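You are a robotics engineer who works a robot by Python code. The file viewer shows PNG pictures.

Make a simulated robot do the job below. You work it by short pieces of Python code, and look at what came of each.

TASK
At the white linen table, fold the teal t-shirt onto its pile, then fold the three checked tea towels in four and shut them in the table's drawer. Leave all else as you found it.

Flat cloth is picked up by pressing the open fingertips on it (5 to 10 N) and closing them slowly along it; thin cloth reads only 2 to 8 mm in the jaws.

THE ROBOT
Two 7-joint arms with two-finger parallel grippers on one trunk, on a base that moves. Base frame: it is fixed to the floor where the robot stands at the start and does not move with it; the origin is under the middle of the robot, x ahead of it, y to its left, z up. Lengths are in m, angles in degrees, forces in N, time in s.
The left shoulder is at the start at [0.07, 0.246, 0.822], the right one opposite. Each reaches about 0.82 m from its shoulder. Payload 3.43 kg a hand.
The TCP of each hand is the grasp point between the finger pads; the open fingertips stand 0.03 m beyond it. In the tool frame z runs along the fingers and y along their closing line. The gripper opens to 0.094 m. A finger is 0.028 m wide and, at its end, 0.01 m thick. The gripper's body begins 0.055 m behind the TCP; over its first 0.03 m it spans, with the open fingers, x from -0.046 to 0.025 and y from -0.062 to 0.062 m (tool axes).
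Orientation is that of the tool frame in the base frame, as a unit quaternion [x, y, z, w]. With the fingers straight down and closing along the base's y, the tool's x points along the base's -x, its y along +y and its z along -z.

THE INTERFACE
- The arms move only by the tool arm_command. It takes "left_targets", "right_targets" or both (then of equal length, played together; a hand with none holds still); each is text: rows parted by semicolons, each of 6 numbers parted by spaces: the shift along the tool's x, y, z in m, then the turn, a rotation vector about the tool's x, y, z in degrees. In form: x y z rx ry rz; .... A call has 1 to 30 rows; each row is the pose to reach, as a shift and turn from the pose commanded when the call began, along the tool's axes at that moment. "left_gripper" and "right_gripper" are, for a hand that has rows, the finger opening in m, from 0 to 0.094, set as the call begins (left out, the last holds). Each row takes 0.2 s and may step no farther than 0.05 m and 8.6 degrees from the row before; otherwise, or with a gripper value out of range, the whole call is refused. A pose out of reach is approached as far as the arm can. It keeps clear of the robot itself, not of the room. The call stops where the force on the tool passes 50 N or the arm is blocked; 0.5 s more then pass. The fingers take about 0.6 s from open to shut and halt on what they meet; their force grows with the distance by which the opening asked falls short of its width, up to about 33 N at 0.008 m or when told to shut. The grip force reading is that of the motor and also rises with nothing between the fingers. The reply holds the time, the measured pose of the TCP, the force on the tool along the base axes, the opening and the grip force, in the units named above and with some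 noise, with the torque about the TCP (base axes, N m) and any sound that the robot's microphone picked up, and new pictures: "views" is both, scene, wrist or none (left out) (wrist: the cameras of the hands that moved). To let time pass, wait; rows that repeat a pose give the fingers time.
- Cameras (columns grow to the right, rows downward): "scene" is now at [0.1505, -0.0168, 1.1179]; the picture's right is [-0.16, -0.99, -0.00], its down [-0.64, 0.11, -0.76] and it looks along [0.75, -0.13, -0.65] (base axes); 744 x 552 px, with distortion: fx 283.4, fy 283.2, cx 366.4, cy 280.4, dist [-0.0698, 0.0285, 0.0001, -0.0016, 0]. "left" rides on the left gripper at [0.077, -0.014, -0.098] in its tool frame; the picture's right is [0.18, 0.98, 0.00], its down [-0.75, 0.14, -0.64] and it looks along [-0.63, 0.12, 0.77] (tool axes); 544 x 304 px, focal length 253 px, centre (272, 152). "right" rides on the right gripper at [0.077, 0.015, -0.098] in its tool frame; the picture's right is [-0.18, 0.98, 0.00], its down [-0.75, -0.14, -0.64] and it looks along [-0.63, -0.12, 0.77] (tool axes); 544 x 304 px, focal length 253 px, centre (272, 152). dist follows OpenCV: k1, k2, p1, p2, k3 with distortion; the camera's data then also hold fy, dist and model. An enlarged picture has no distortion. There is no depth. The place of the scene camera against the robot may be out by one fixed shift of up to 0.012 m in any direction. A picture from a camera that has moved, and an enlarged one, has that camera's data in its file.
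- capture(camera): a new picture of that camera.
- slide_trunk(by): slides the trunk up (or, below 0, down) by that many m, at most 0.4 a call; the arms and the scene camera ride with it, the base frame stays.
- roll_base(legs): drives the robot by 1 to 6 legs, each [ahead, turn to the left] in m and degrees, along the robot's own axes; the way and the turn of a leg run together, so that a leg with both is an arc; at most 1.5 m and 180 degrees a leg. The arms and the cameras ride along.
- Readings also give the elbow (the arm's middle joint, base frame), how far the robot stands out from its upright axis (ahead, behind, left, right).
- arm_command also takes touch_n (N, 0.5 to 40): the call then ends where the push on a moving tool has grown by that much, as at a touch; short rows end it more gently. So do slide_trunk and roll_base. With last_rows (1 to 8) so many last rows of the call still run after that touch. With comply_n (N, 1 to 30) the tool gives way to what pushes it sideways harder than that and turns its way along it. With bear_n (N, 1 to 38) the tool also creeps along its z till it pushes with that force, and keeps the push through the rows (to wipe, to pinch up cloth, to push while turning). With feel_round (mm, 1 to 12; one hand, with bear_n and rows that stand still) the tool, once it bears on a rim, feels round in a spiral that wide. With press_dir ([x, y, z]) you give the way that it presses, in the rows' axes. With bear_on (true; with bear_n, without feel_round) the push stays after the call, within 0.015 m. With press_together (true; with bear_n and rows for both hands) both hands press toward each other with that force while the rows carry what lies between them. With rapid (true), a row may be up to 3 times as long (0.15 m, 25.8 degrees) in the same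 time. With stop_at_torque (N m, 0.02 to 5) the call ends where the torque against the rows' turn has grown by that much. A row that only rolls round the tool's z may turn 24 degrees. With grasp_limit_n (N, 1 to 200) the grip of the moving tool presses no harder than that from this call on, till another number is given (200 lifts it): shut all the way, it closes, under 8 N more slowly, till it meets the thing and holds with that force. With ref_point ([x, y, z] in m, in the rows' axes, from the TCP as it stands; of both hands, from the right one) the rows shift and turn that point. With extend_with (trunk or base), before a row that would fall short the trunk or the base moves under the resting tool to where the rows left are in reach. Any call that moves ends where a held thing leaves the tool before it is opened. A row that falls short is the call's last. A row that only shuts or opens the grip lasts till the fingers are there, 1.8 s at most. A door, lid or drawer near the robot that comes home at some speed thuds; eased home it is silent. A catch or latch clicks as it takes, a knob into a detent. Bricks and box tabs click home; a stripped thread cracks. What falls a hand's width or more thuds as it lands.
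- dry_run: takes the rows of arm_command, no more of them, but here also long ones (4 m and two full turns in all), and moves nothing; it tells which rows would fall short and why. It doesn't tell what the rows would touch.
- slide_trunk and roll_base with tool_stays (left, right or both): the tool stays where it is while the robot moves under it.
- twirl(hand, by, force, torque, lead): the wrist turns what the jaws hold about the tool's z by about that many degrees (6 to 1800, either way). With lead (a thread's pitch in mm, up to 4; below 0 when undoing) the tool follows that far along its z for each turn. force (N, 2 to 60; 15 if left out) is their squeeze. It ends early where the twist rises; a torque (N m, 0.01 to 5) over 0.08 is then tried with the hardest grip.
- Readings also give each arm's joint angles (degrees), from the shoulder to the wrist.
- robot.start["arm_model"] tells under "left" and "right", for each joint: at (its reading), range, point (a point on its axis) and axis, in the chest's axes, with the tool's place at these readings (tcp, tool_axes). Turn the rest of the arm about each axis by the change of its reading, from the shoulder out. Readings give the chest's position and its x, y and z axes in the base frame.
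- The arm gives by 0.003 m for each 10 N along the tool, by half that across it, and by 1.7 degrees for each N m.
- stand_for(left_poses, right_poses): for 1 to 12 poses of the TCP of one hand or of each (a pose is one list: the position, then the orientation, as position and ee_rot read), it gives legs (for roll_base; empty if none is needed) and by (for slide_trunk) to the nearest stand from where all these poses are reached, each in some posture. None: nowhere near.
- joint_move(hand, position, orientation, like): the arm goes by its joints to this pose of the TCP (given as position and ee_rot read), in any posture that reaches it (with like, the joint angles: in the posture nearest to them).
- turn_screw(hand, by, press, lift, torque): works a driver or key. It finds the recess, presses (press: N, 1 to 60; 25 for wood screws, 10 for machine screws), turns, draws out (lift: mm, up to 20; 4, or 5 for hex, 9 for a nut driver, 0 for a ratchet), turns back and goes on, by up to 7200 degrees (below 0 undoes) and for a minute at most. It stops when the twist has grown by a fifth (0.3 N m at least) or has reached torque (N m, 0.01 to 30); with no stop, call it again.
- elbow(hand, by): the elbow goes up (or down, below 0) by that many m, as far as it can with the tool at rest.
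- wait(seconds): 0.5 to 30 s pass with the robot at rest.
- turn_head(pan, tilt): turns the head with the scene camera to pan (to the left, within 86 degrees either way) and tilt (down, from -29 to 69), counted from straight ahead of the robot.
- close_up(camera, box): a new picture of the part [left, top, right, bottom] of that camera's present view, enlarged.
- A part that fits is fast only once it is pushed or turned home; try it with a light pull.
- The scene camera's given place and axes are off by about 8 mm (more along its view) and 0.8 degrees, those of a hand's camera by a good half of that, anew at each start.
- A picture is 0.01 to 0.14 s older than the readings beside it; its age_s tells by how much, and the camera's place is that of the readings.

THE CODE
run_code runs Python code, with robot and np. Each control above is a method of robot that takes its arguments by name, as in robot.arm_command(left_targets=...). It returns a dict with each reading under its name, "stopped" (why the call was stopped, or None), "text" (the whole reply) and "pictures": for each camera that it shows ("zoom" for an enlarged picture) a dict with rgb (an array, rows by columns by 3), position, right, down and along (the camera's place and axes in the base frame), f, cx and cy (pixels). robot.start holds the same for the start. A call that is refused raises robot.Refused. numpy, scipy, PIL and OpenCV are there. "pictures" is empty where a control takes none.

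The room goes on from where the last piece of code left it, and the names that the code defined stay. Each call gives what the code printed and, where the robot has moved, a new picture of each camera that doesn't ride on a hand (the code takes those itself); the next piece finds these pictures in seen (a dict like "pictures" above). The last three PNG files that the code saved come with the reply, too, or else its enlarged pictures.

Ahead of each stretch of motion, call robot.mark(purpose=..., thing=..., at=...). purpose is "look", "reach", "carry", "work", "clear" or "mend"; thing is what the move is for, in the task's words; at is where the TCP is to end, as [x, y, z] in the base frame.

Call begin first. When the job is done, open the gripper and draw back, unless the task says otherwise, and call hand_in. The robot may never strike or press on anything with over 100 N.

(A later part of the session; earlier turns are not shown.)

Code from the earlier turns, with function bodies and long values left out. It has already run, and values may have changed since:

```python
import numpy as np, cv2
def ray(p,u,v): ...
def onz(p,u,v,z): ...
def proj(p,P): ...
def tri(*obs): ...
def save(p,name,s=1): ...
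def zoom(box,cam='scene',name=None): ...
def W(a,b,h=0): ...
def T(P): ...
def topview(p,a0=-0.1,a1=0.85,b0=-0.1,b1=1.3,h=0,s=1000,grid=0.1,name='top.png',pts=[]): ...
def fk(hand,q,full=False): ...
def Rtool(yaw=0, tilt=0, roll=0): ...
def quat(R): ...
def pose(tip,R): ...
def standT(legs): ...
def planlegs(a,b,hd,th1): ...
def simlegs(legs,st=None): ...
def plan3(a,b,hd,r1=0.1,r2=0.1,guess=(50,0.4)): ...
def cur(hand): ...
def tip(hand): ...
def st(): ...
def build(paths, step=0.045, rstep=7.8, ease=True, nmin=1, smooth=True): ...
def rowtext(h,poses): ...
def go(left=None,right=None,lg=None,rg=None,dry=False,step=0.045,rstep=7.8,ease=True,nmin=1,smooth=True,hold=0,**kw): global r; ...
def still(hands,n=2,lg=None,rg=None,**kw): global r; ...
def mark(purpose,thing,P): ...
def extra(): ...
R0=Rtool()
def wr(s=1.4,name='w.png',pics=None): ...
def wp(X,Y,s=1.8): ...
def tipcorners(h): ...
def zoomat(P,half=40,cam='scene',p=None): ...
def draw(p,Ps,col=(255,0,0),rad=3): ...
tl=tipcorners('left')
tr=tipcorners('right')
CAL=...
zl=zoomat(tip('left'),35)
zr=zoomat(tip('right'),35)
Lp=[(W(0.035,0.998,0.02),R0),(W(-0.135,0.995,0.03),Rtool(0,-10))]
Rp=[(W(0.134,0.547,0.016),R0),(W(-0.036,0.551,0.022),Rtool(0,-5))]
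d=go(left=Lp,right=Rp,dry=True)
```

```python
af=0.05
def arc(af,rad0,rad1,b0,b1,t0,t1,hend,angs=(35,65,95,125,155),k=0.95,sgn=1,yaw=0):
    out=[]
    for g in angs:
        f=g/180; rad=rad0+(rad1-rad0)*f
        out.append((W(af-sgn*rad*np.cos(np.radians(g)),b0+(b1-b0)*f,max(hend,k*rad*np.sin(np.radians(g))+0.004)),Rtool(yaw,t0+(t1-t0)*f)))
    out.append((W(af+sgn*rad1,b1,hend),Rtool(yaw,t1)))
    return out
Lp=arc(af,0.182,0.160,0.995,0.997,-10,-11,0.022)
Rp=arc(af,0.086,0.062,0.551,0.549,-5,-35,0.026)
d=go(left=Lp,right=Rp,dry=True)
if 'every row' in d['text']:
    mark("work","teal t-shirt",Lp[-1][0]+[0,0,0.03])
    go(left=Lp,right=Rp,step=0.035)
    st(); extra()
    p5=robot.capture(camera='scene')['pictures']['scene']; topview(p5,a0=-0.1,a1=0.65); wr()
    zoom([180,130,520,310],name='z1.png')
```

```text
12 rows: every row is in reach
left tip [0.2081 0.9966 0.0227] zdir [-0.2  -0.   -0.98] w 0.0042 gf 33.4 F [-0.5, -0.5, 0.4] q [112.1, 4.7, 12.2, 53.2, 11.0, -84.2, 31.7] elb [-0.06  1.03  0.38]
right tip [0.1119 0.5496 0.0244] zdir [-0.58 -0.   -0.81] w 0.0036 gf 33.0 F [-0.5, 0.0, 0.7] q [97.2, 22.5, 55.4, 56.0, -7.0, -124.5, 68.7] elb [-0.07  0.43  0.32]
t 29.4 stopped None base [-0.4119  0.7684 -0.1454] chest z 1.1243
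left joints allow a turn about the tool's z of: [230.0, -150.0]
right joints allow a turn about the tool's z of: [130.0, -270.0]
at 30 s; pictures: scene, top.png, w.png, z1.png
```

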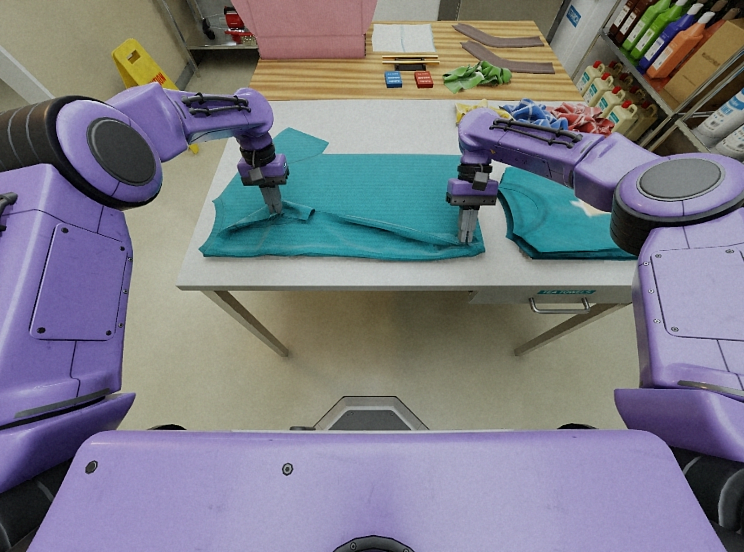

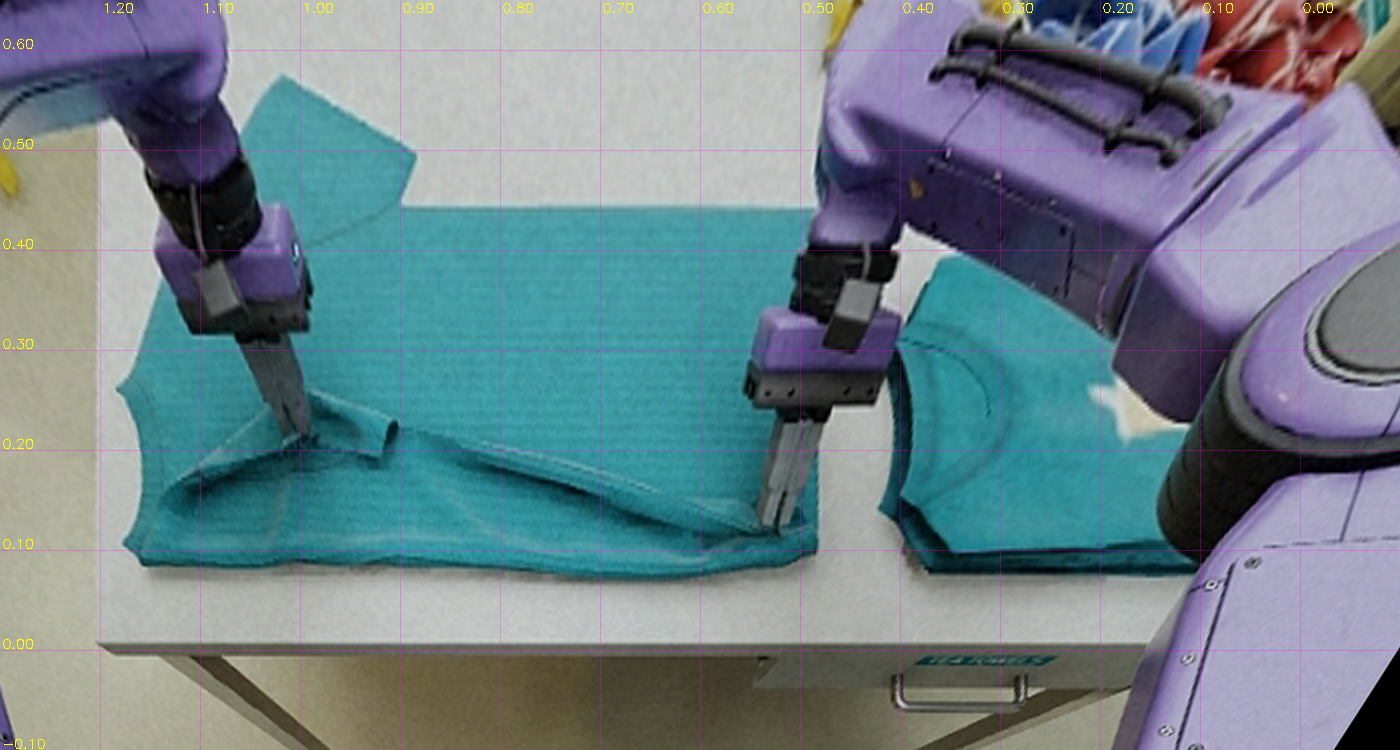

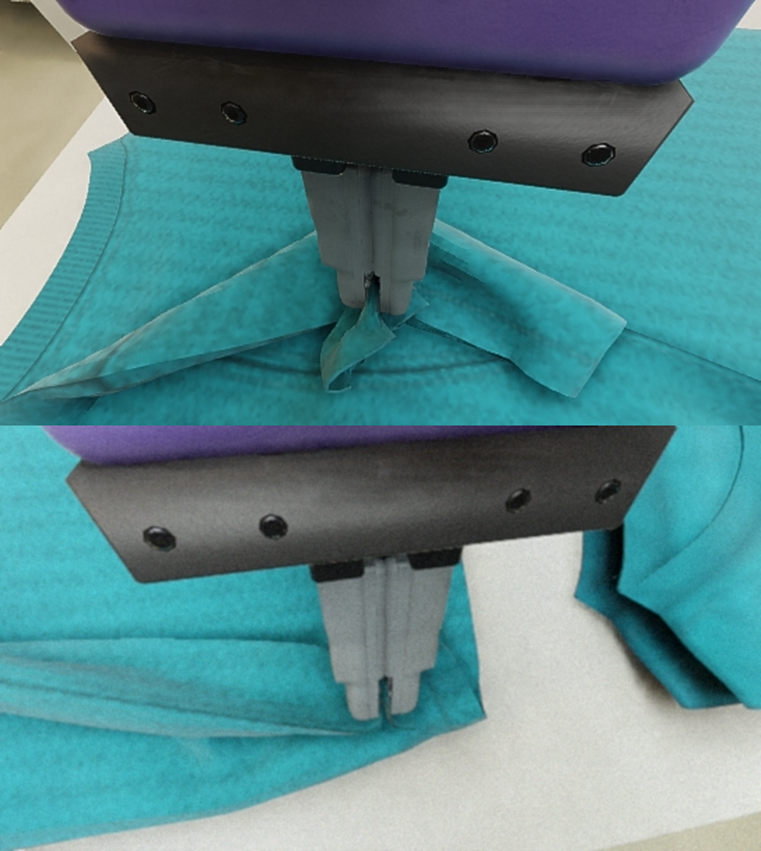

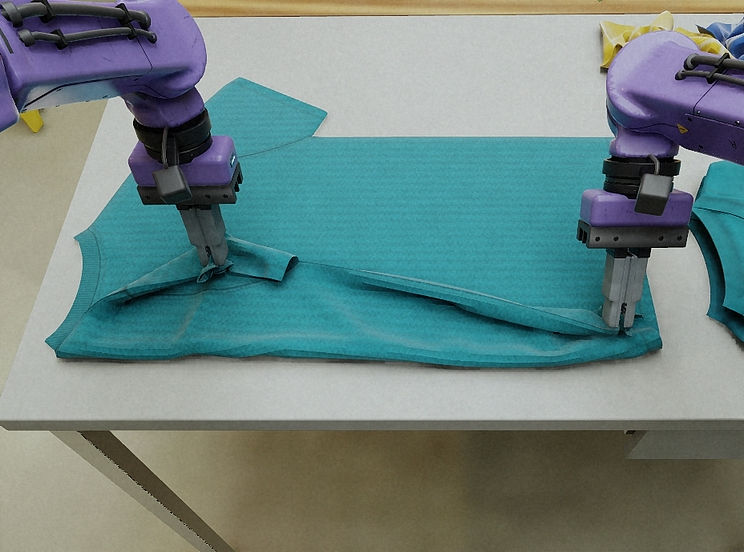

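```python
def release(hands,w=0.048,n=2,**kw):
    return still(hands,n=n,lg=w if 'left' in hands else None,rg=w if 'right' in hands else None,**kw)
mark("clear","teal t-shirt",W(0.2,1.02,0.17))
release(['left','right'],0.048,n=2)
go(left=[(W(0.215,1.0,0.06),Rtool(0,-5)),(W(0.19,1.03,0.14),R0)],right=[(W(0.135,0.549,0.06),Rtool(0,-25)),(W(0.16,0.52,0.14),R0)])
st(); extra()
p5=robot.capture(camera='scene')['pictures']['scene']; topview(p5,a0=-0.1,a1=0.65); wr()
z=zoom([180,130,520,310],name='z1.png')
```

```text
left tip [0.1906 1.0302 0.1398] zdir [-0. -0. -1.] w 0.0477 gf 0.1 F [0.5, -0.5, -0.5] q [138.0, 11.1, 9.8, 77.6, 3.6, -72.9, 28.0] elb [-0.13  1.07  0.49]
right tip [0.1598 0.5207 0.1403] zdir [ 0.  0. -1.] w 0.0483 gf 0.2 F [0.0, 0.0, -0.4] q [118.5, 43.5, 60.5, 87.4, -39.4, -98.3, 67.2] elb [-0.14  0.34  0.4 ]
t 32.7 stopped None base [-0.4119  0.7684 -0.1454] chest z 1.1241
left joints allow a turn about the tool's z of: [240.0, -170.0]
right joints allow a turn about the tool's z of: [160.0, -280.0]
at 33 s; pictures: scene, top.png, w.png, z1.png
```

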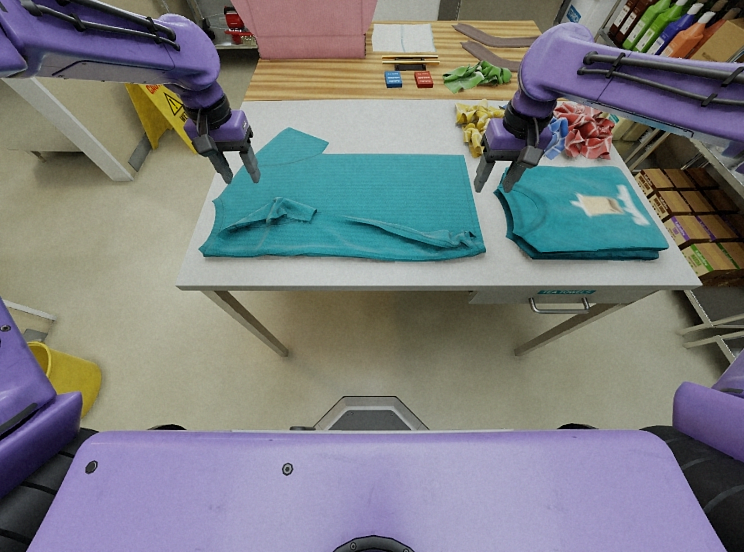

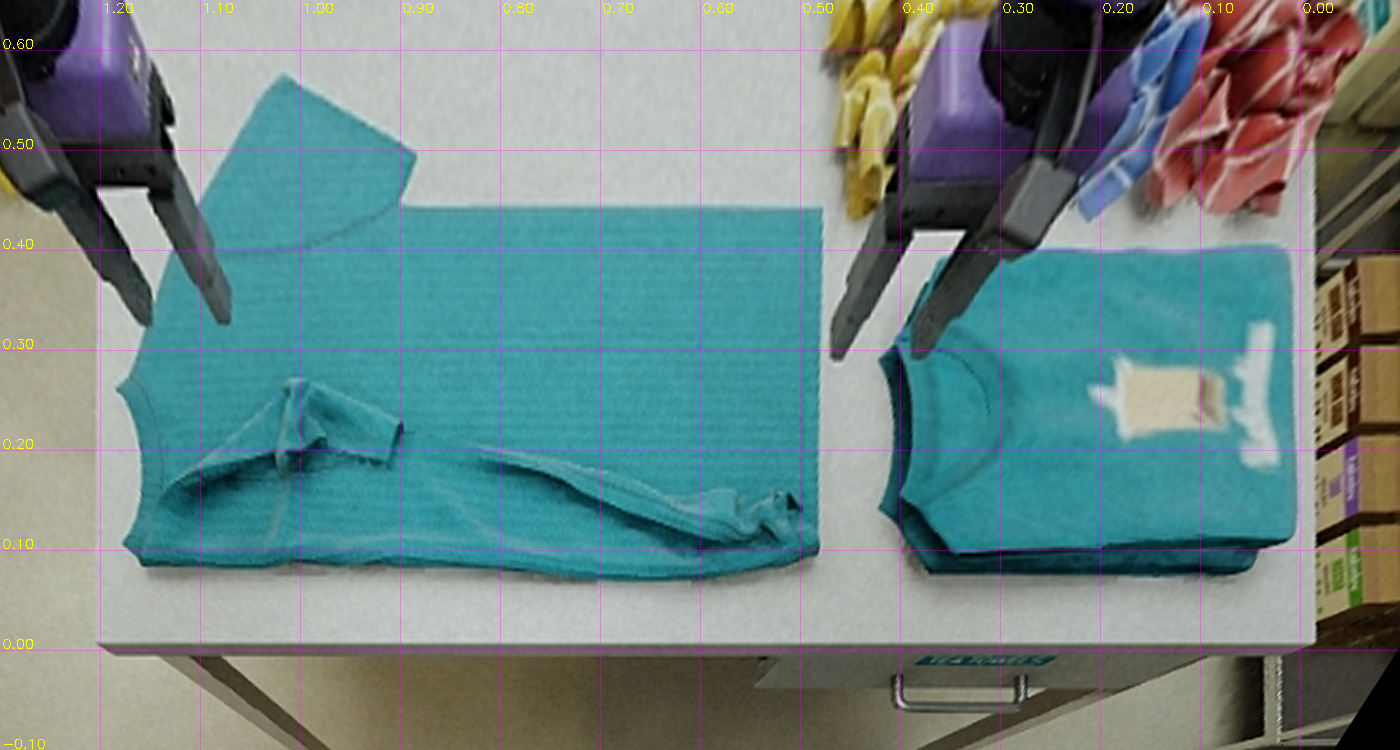

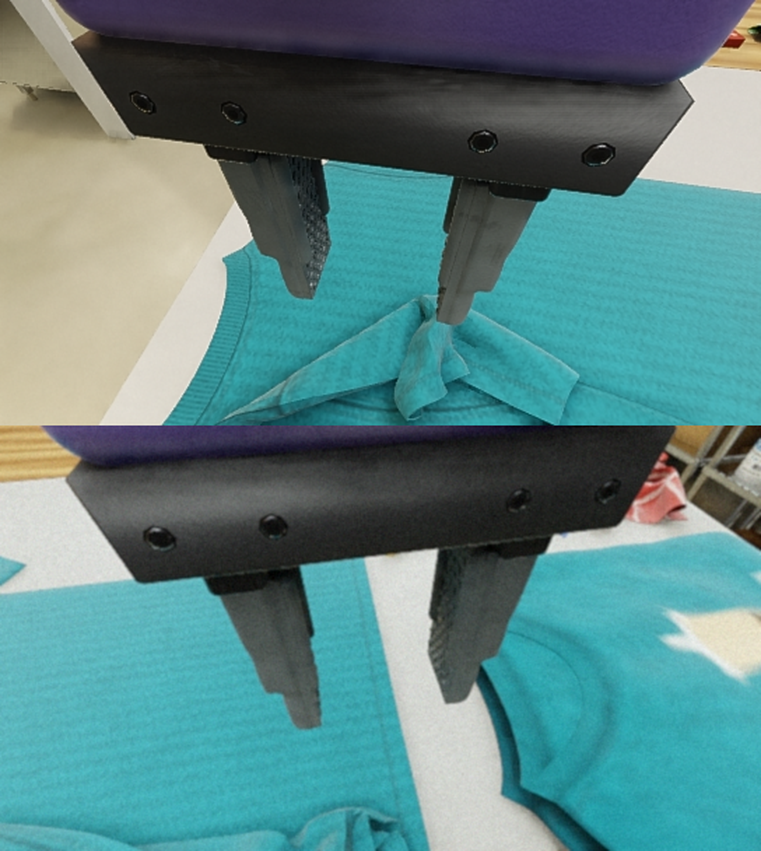

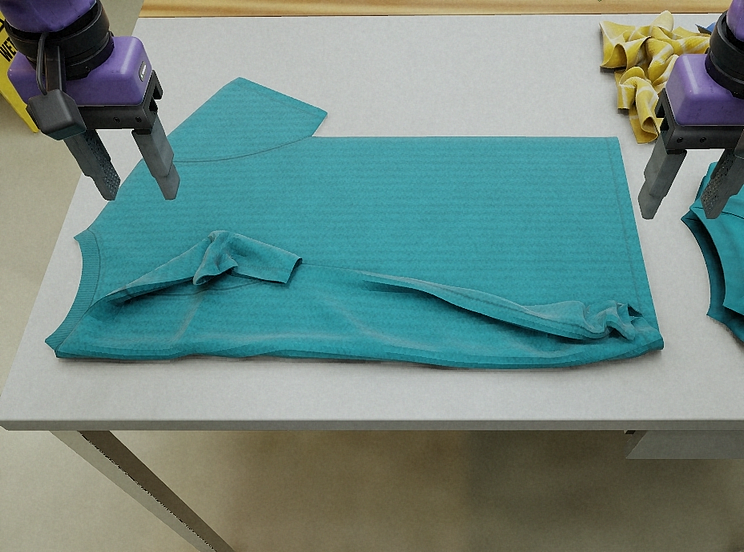

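```python
z1=zoomat(W(0.13,0.57,0.01),35); z2=zoomat(W(0.19,1.01,0.01),40)
save(z1,'z1.png',1.5); save(z2,'z2.png',1.5)
```

```text
at 33 s; pictures: z1.png, z2.png
```

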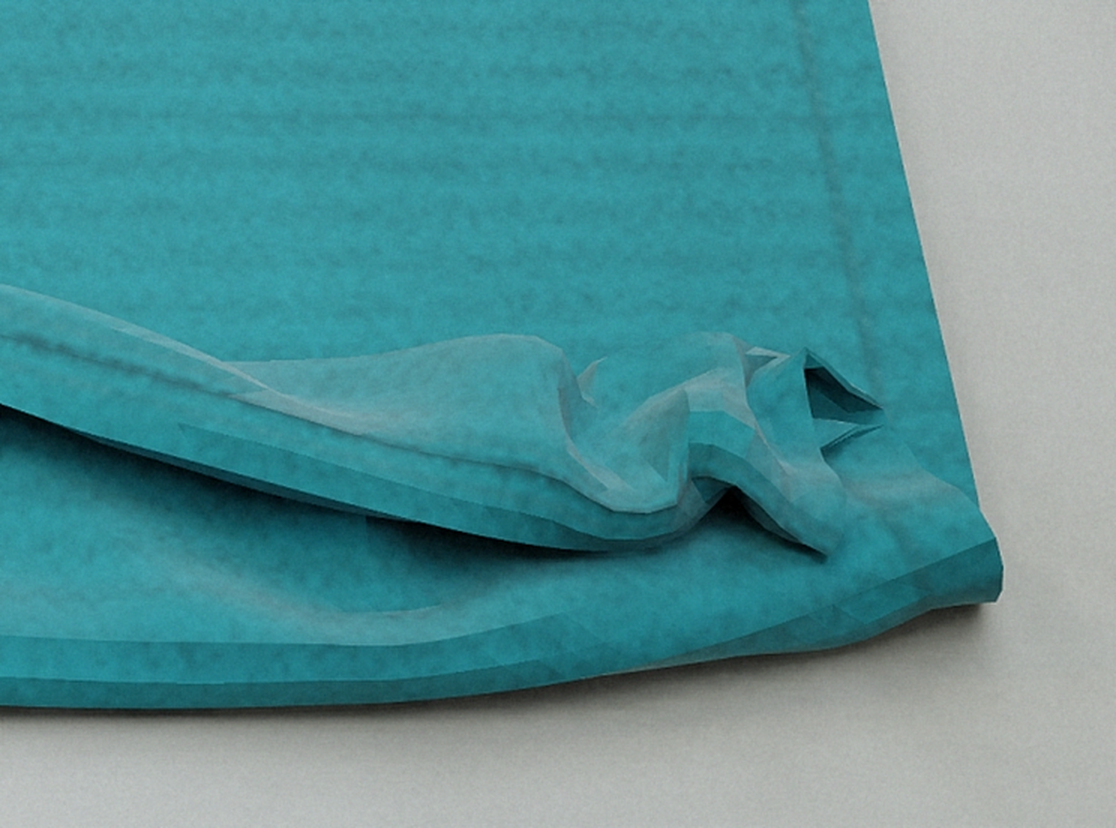

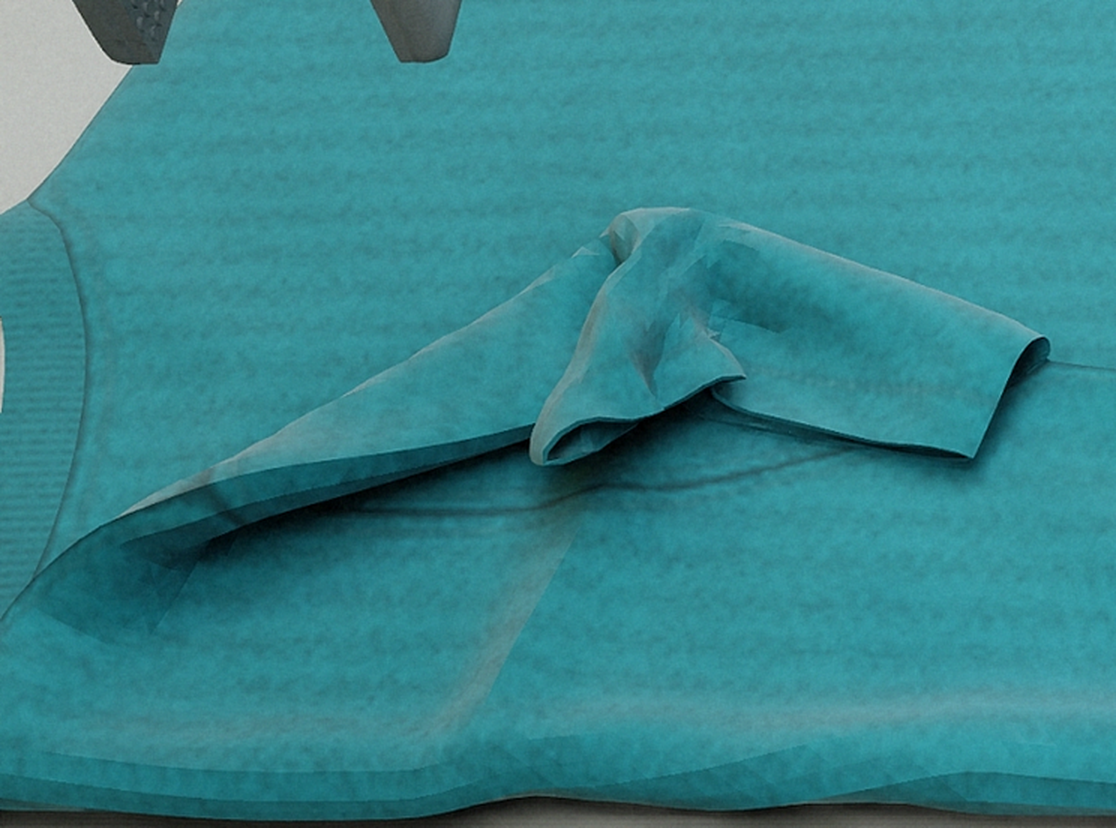

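```python
R30=Rtool(0,28)
Lp=[(W(0.135,1.003,0.07),Rtool(0,20)),(W(0.128,1.0,0.022),R30)]
RS=Rtool(-45,25)
Rp=[(W(0.12,0.70,0.08),Rtool(-30,15)),(W(0.105,0.745,0.026),RS)]
d=go(left=Lp,right=Rp,dry=True)
if 'every row' in d['text']:
    mark("mend","teal t-shirt",Lp[-1][0]+[0,0,0.03])
    go(left=Lp,right=Rp,lg=0.006,rg=0.006)
    st(); extra(); wr(1.8)
    z=zoom([180,130,520,310],name='z1.png')
```

```text
8 rows: every row is in reach
left tip [0.1276 0.9997 0.0226] zdir [ 0.47  0.01 -0.88] w 0.005 gf 0.1 F [1.5, 1.1, 0.0] q [143.1, -5.8, 0.1, 120.2, -19.8, 7.2, 21.7] elb [-0.15  0.99  0.52]
right tip [0.1047 0.744  0.0253] zdir [ 0.3 -0.3 -0.9] w 0.0063 gf 0.0 F [0.1, 0.0, 0.3] q [118.4, -3.0, 48.5, 92.7, -58.6, -77.7, 152.5] elb [-0.08  0.56  0.42]
t 34.9 stopped None base [-0.4119  0.7684 -0.1454] chest z 1.1245
left joints allow a turn about the tool's z of: [90.0, -300.0]
right joints allow a turn about the tool's z of: [30.0, -340.0]
at 35 s; pictures: scene, w.png, z1.png
```

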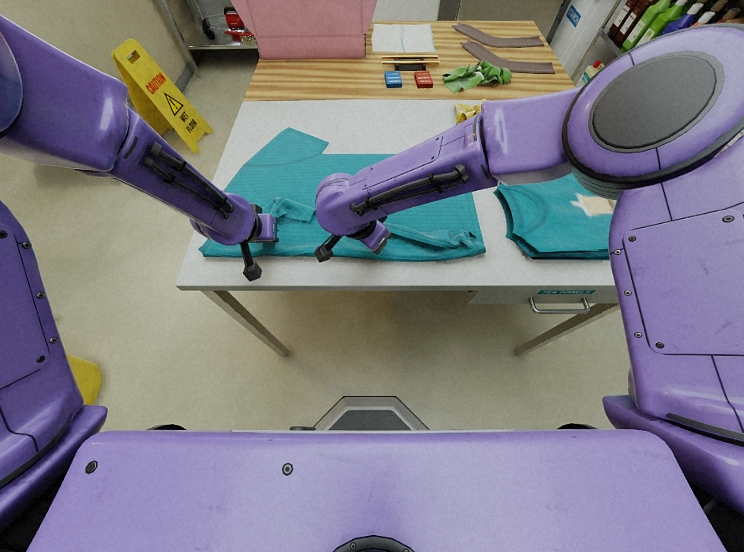

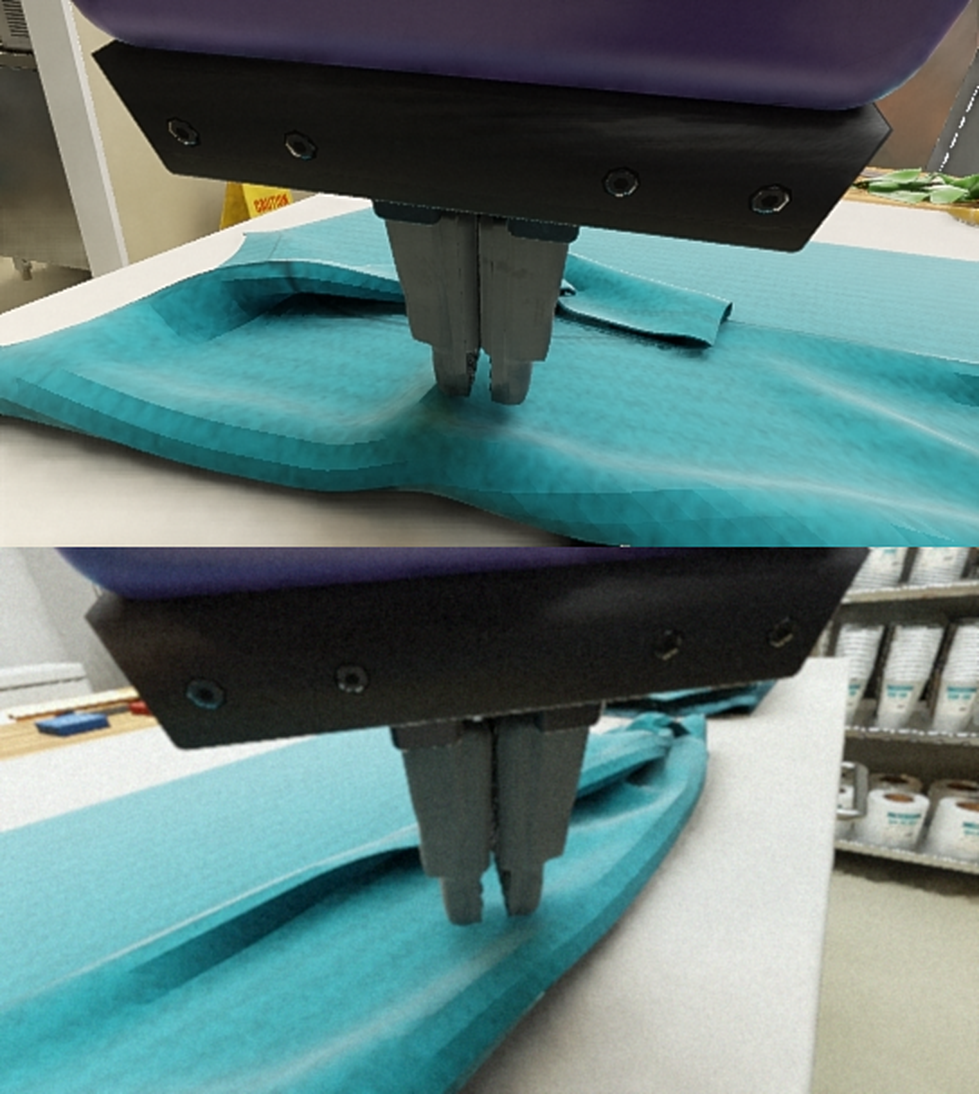

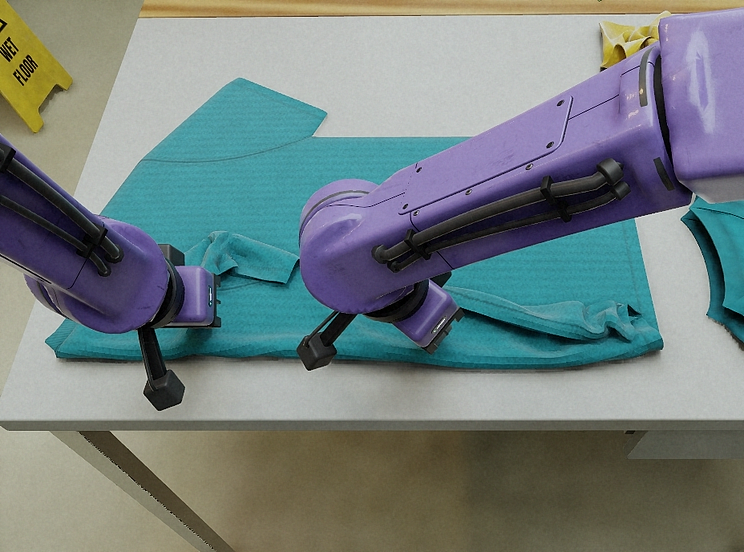

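```python
Lp=[(W(0.15,1.0,0.0105),Rtool(0,8)),(W(0.24,1.0,0.010),Rtool(0,8)),(W(0.325,1.002,0.0115),Rtool(0,18)),(W(0.345,1.005,0.06),Rtool(0,25))]
Rp=[(W(0.128,0.72,0.0115),Rtool(-40,6)),(W(0.165,0.62,0.010),Rtool(-40,6)),(W(0.205,0.505,0.010),Rtool(-35,8)),(W(0.23,0.49,0.07),Rtool(-20,8))]
d=go(left=Lp,right=Rp,dry=True)
if 'every row' in d['text']:
    mark("mend","teal t-shirt",Lp[-1][0]+[0,0,0.03])
    go(left=Lp,right=Rp,step=0.025)
    st(); extra(); wr(1.8)
    z=zoom([180,130,520,310],name='z1.png')
```

```text
11 rows: every row is in reach
left tip [0.3458 1.0047 0.0595] zdir [ 0.42 -0.   -0.91] w 0.005 gf 0.0 F [1.2, 0.7, -0.6] q [114.3, 5.2, 11.4, 53.2, -7.5, -43.3, 21.1] elb [-0.07  1.03  0.39]
right tip [0.2308 0.4901 0.0687] zdir [ 0.13 -0.04 -0.99] w 0.0063 gf 0.0 F [-0.4, -0.4, -0.2] q [109.5, 37.8, 56.9, 74.6, -52.0, -81.9, 74.7] elb [-0.11  0.36  0.37]
t 38.6 stopped None base [-0.4119  0.7684 -0.1454] chest z 1.124
left joints allow a turn about the tool's z of: [210.0, -170.0]
right joints allow a turn about the tool's z of: [150.0, -250.0]
at 39 s; pictures: scene, w.png, z1.png
```

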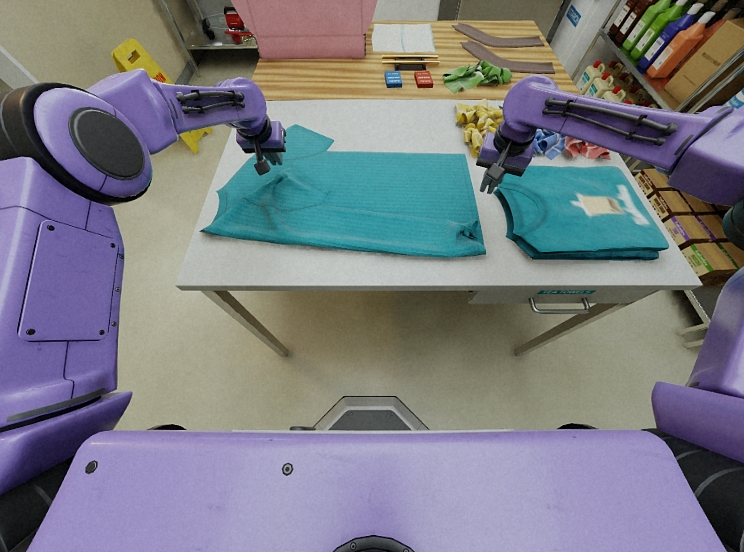

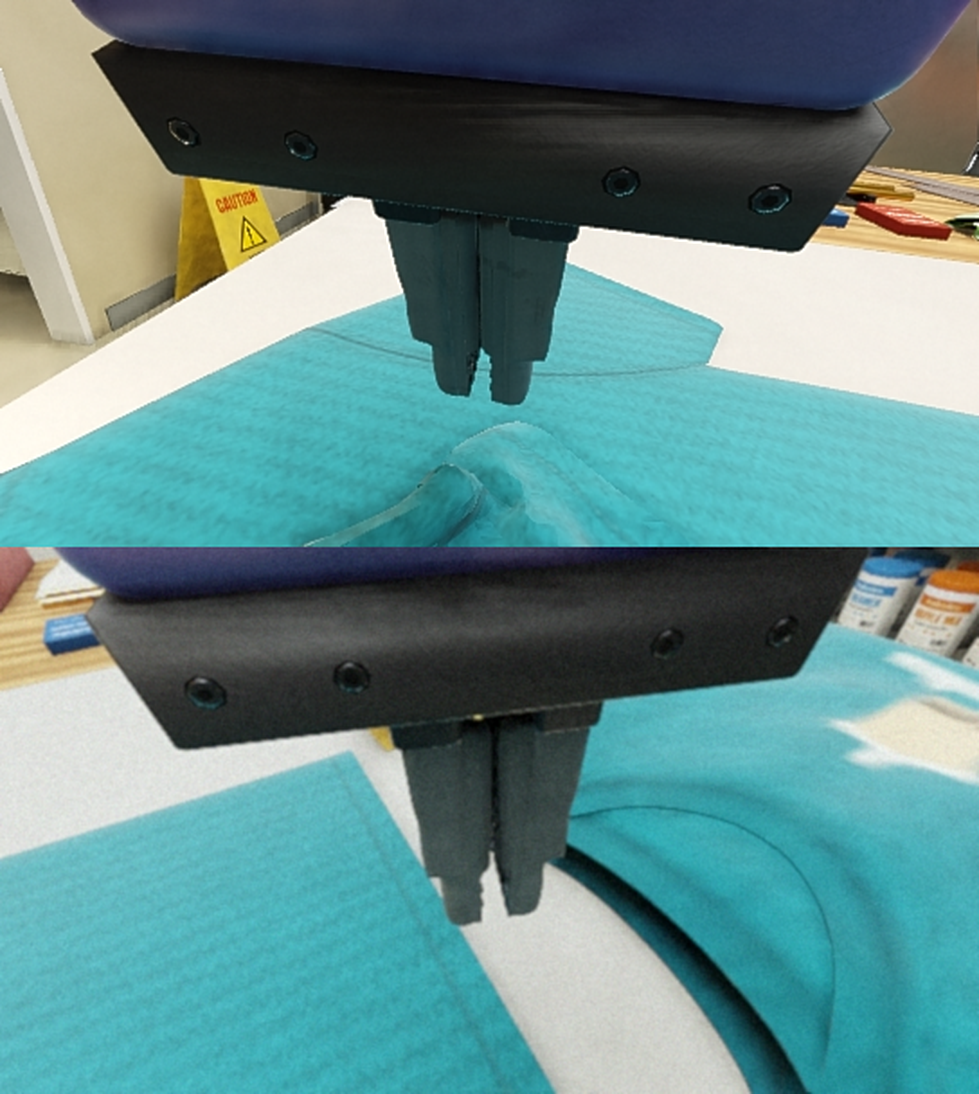

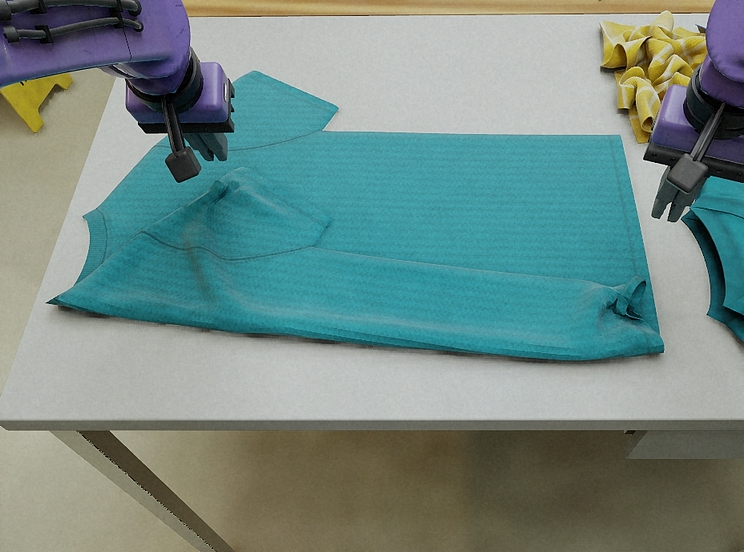

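```python
p5=robot.capture(camera='scene')['pictures']['scene']; topview(z,a0=-0.05,a1=0.65,b0=0.4,b1=1.25,s=1600,h=0.006,grid=0.05)
z1=zoomat(W(0.15,0.55,0.01),30); z2=zoomat(W(0.24,1.03,0.01),50)
save(z1,'z1.png',1.3); save(z2,'z2.png',1.5)
```

```text
at 39 s; pictures: top.png, z1.png, z2.png
```

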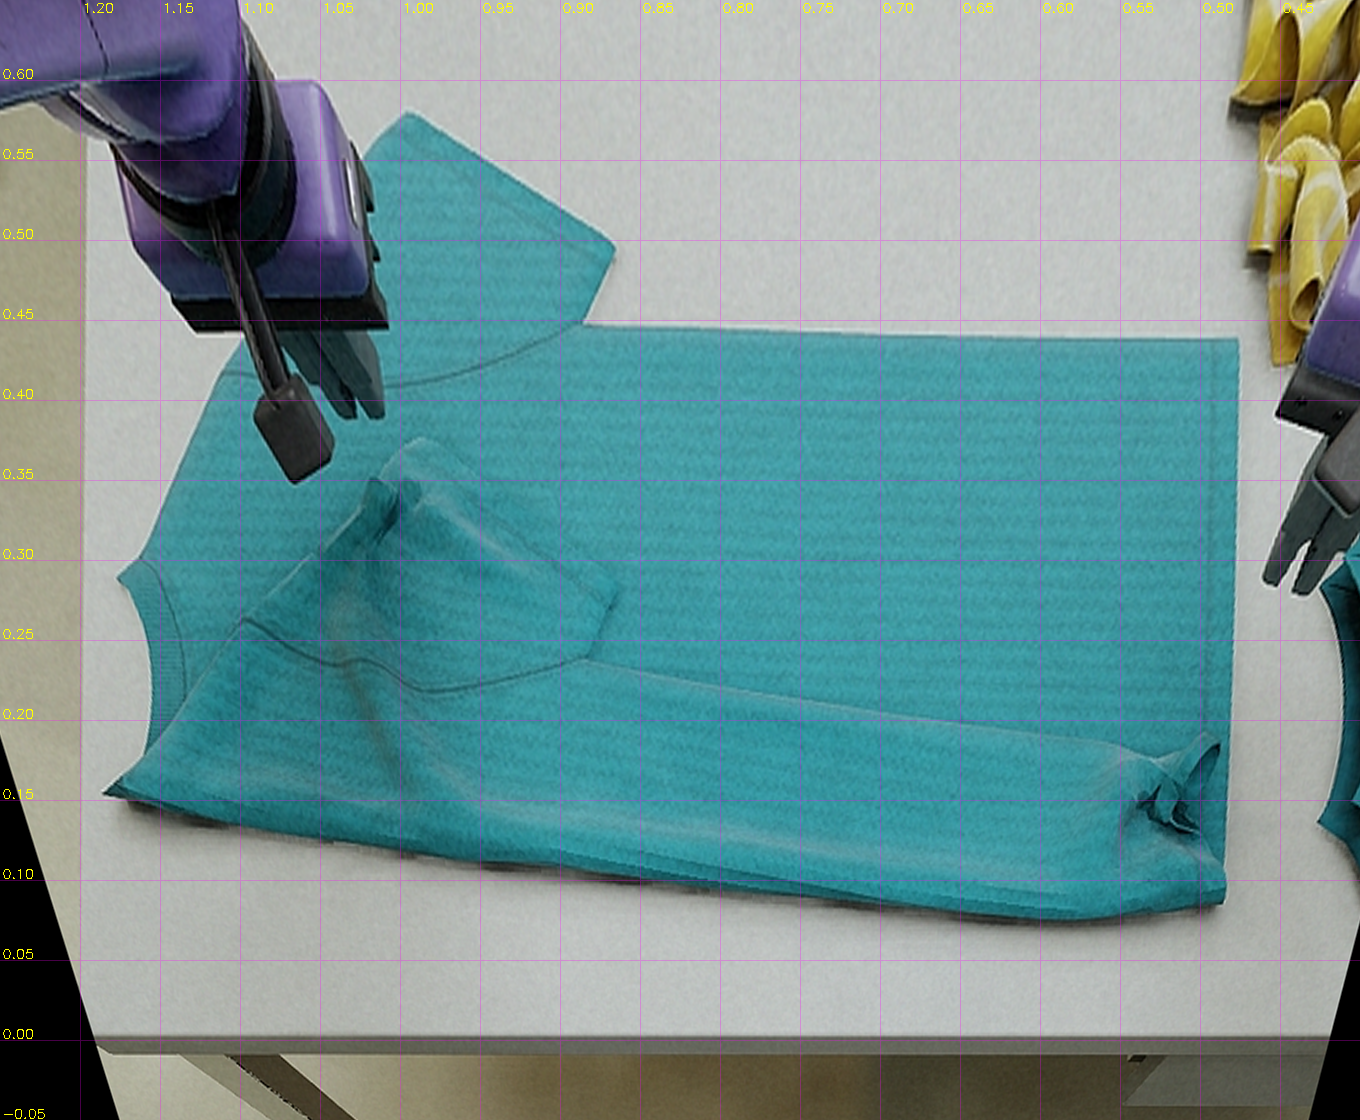

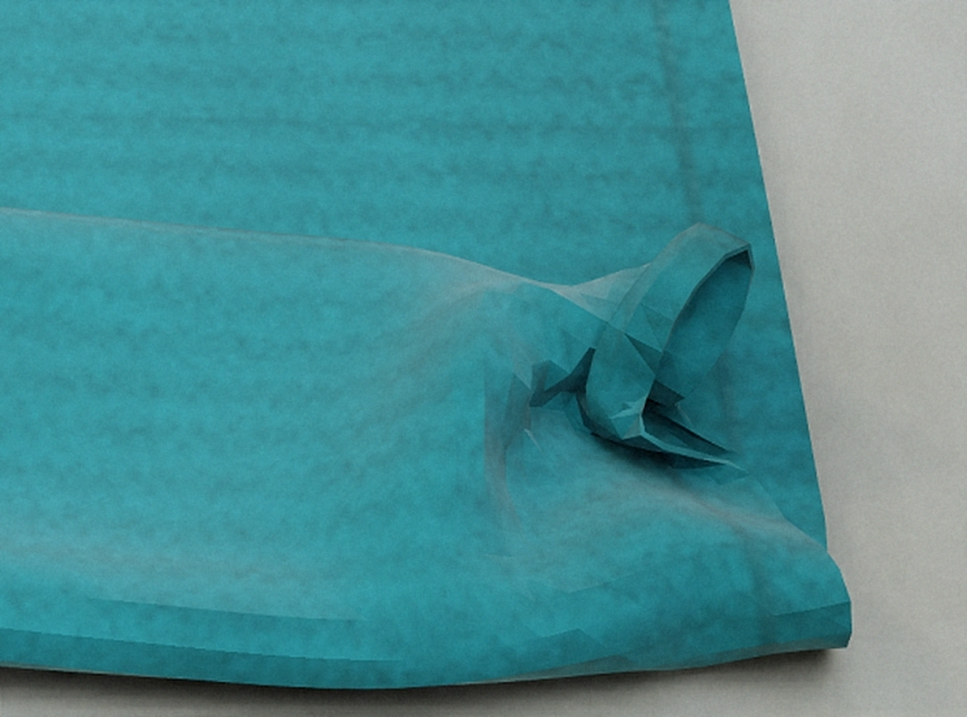

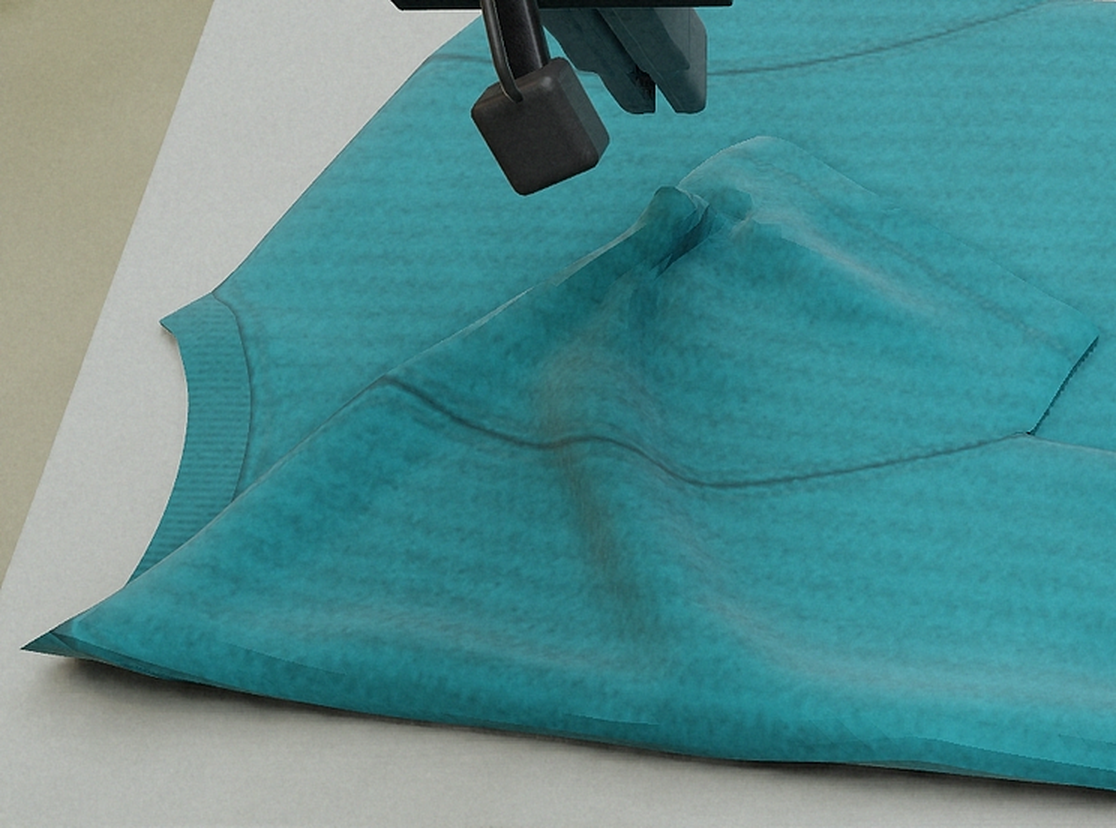

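```python
X,e=tri(wp(450,466),(z2,668/1.5,187/1.5)); print(T(X),e)
X,e=tri(wp(515,423),(z2,762/1.5,137/1.5)); print(T(X),e)
zh=z1; zs=z2
Lp=[(W(0.315,1.008,0.045),Rtool(0,14))]
Rp=[(W(0.15,0.525,0.055),Rtool(0,0))]
mark("mend","teal t-shirt",Lp[-1][0]+[0,0,0.03])
go(left=Lp,right=Rp,lg=0.045,rg=0.05)
st(); wr(1.8)
z1=zoomat(W(0.14,0.53,0.015),70,'right'); z2=zoomat(W(0.32,1.005,0.015),70,'left')
save(np.concatenate([z2['rgb'][::-1,::-1],z1['rgb'][::-1,::-1]],0),'z1.png',1.8)
```

```text
[0.3264 1.0089 0.0251] [np.float64(0.0027925373604028286), np.float64(0.0027925373604028927)]
[ 0.3881  0.9924 -0.0092] [np.float64(0.003291044171620182), np.float64(0.003291044171619721)]
left tip [0.3142 1.0079 0.045 ] zdir [ 0.24 -0.   -0.97] w 0.0451 gf 0.0 F [1.0, 0.2, -0.2] q [112.0, 5.9, 13.2, 49.6, -3.0, -57.6, 23.5] elb [-0.06  1.04  0.39]
right tip [0.1497 0.5248 0.055 ] zdir [ 0.  0. -1.] w 0.0498 gf 0.0 F [0.2, -0.4, -0.2] q [110.8, 44.3, 58.1, 91.2, -50.5, -86.3, 65.9] elb [-0.13  0.34  0.37]
t 39.9 stopped None base [-0.4119  0.7684 -0.1454] chest z 1.1249
at 40 s; pictures: scene, w.png, z1.png
```

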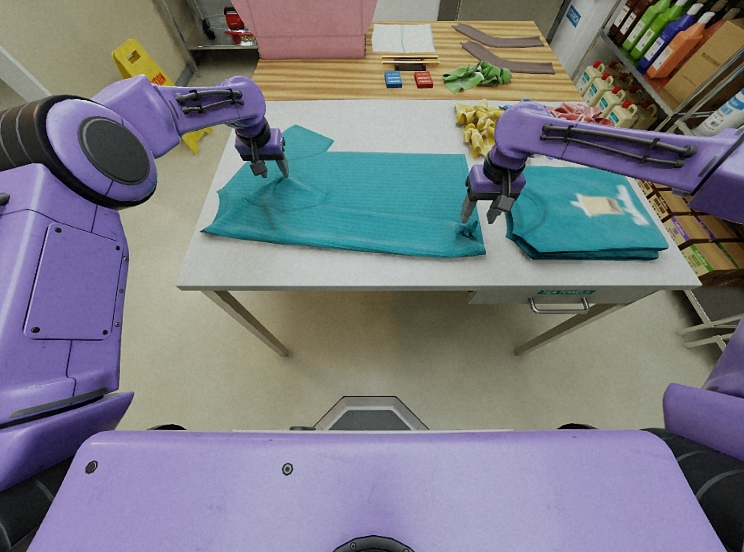

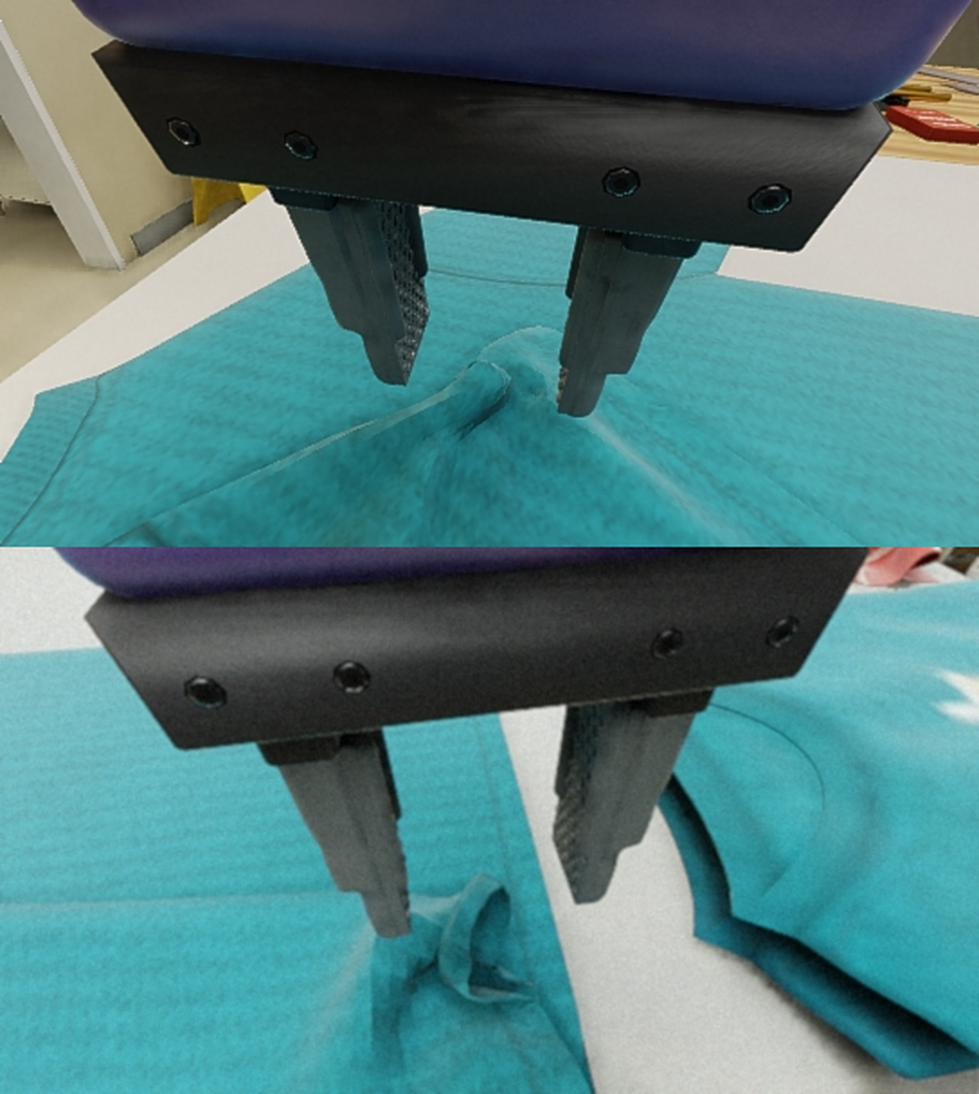

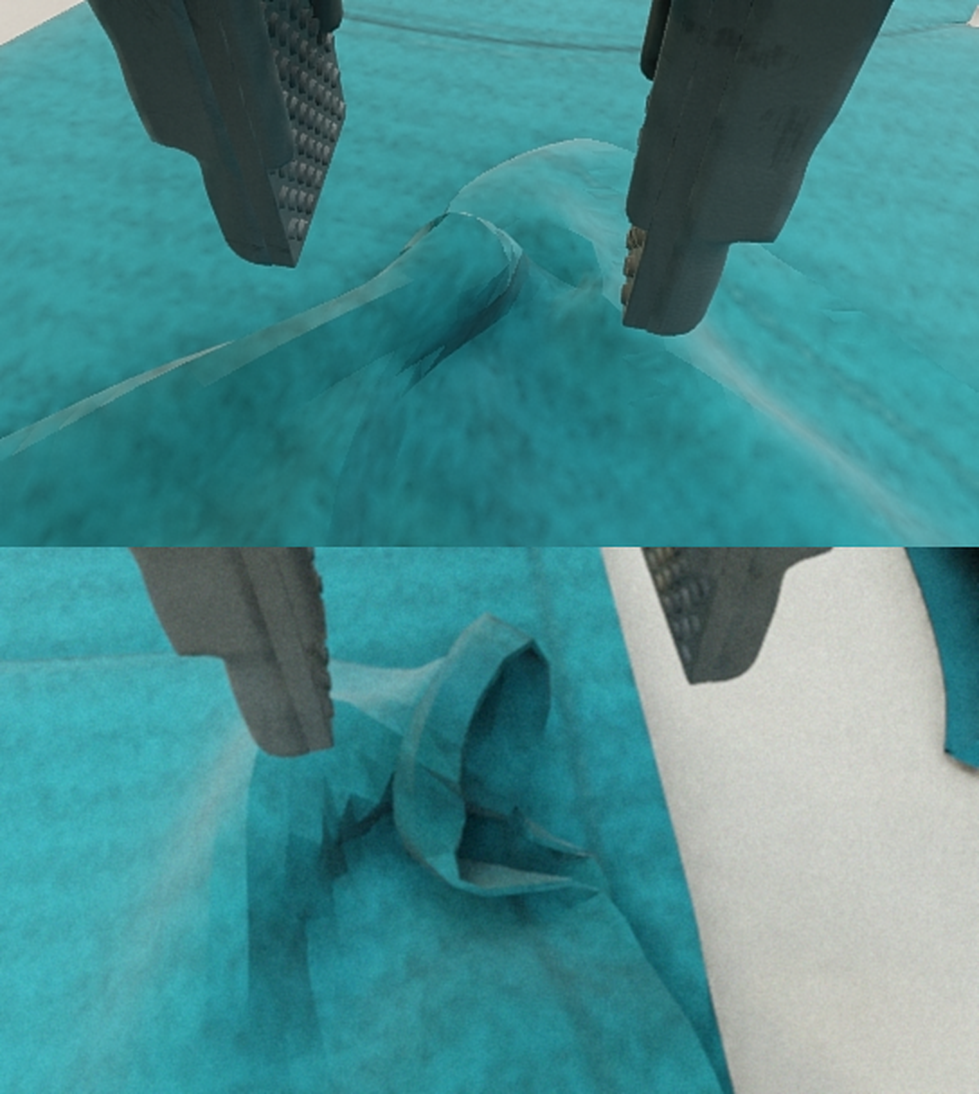

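```python
def rot180(p,X,Y,s=1.0):
    H,Wd=p['rgb'].shape[:2]; return (p,Wd-0.5-X/s,H-0.5-Y/s)
X,e=tri(rot180(z1,487,615-547,1.8),(zh,700/1.3,226/1.3)); print(T(X),e)
X,e=tri(rot180(z1,460,885-547,1.8),(zh,640/1.3,440/1.3)); print(T(X),e)
Lp=[(W(0.322,1.008,0.0105),Rtool(0,14))]
Rp=[(W(0.158,0.522,0.008),Rtool(0,0))]
mark("mend","teal t-shirt",Lp[-1][0]+[0,0,0.03])
go(left=Lp,right=Rp,nmin=2)
st()
still(['left','right'],n=2,lg=0.002,rg=0.001)
st(); wr(1.8)
```

```text
[0.1442 0.527  0.0681] [np.float64(0.0031577037669378795), np.float64(0.0031577037669373114)]
[0.1199 0.5337 0.0336] [np.float64(0.004830509769874565), np.float64(0.0048305097698744335)]
left tip [0.3217 1.008  0.0105] zdir [ 0.24  0.   -0.97] w 0.0451 gf 0.1 F [0.8, 0.7, -0.3] q [105.1, 5.0, 13.5, 42.5, -2.5, -57.8, 22.5] elb [-0.05  1.03  0.35]
right tip [0.1582 0.5218 0.0078] zdir [-0.01  0.   -1.  ] w 0.0498 gf 0.1 F [-0.1, 0.2, 0.6] q [104.5, 42.1, 58.2, 86.6, -54.0, -81.6, 62.1] elb [-0.12  0.35  0.35]
t 41.0 stopped None base [-0.4119  0.7684 -0.1454] chest z 1.1244
left tip [0.3222 1.0087 0.0101] zdir [ 0.24 -0.   -0.97] w 0.0046 gf 9.2 F [0.5, -0.1, -0.4] q [104.9, 5.1, 13.6, 42.1, -2.4, -58.0, 22.5] elb [-0.05  1.03  0.35]
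right tip [0.158  0.5223 0.0078] zdir [ 0. -0. -1.] w 0.0032 gf 33.2 F [-0.3, -0.4, 0.5] q [104.7, 42.2, 57.9, 87.1, -54.6, -81.2, 62.5] elb [-0.12  0.35  0.35]
t 43.2 stopped None base [-0.4119  0.7684 -0.1454] chest z 1.1244
at 43 s; pictures: scene, w.png
```

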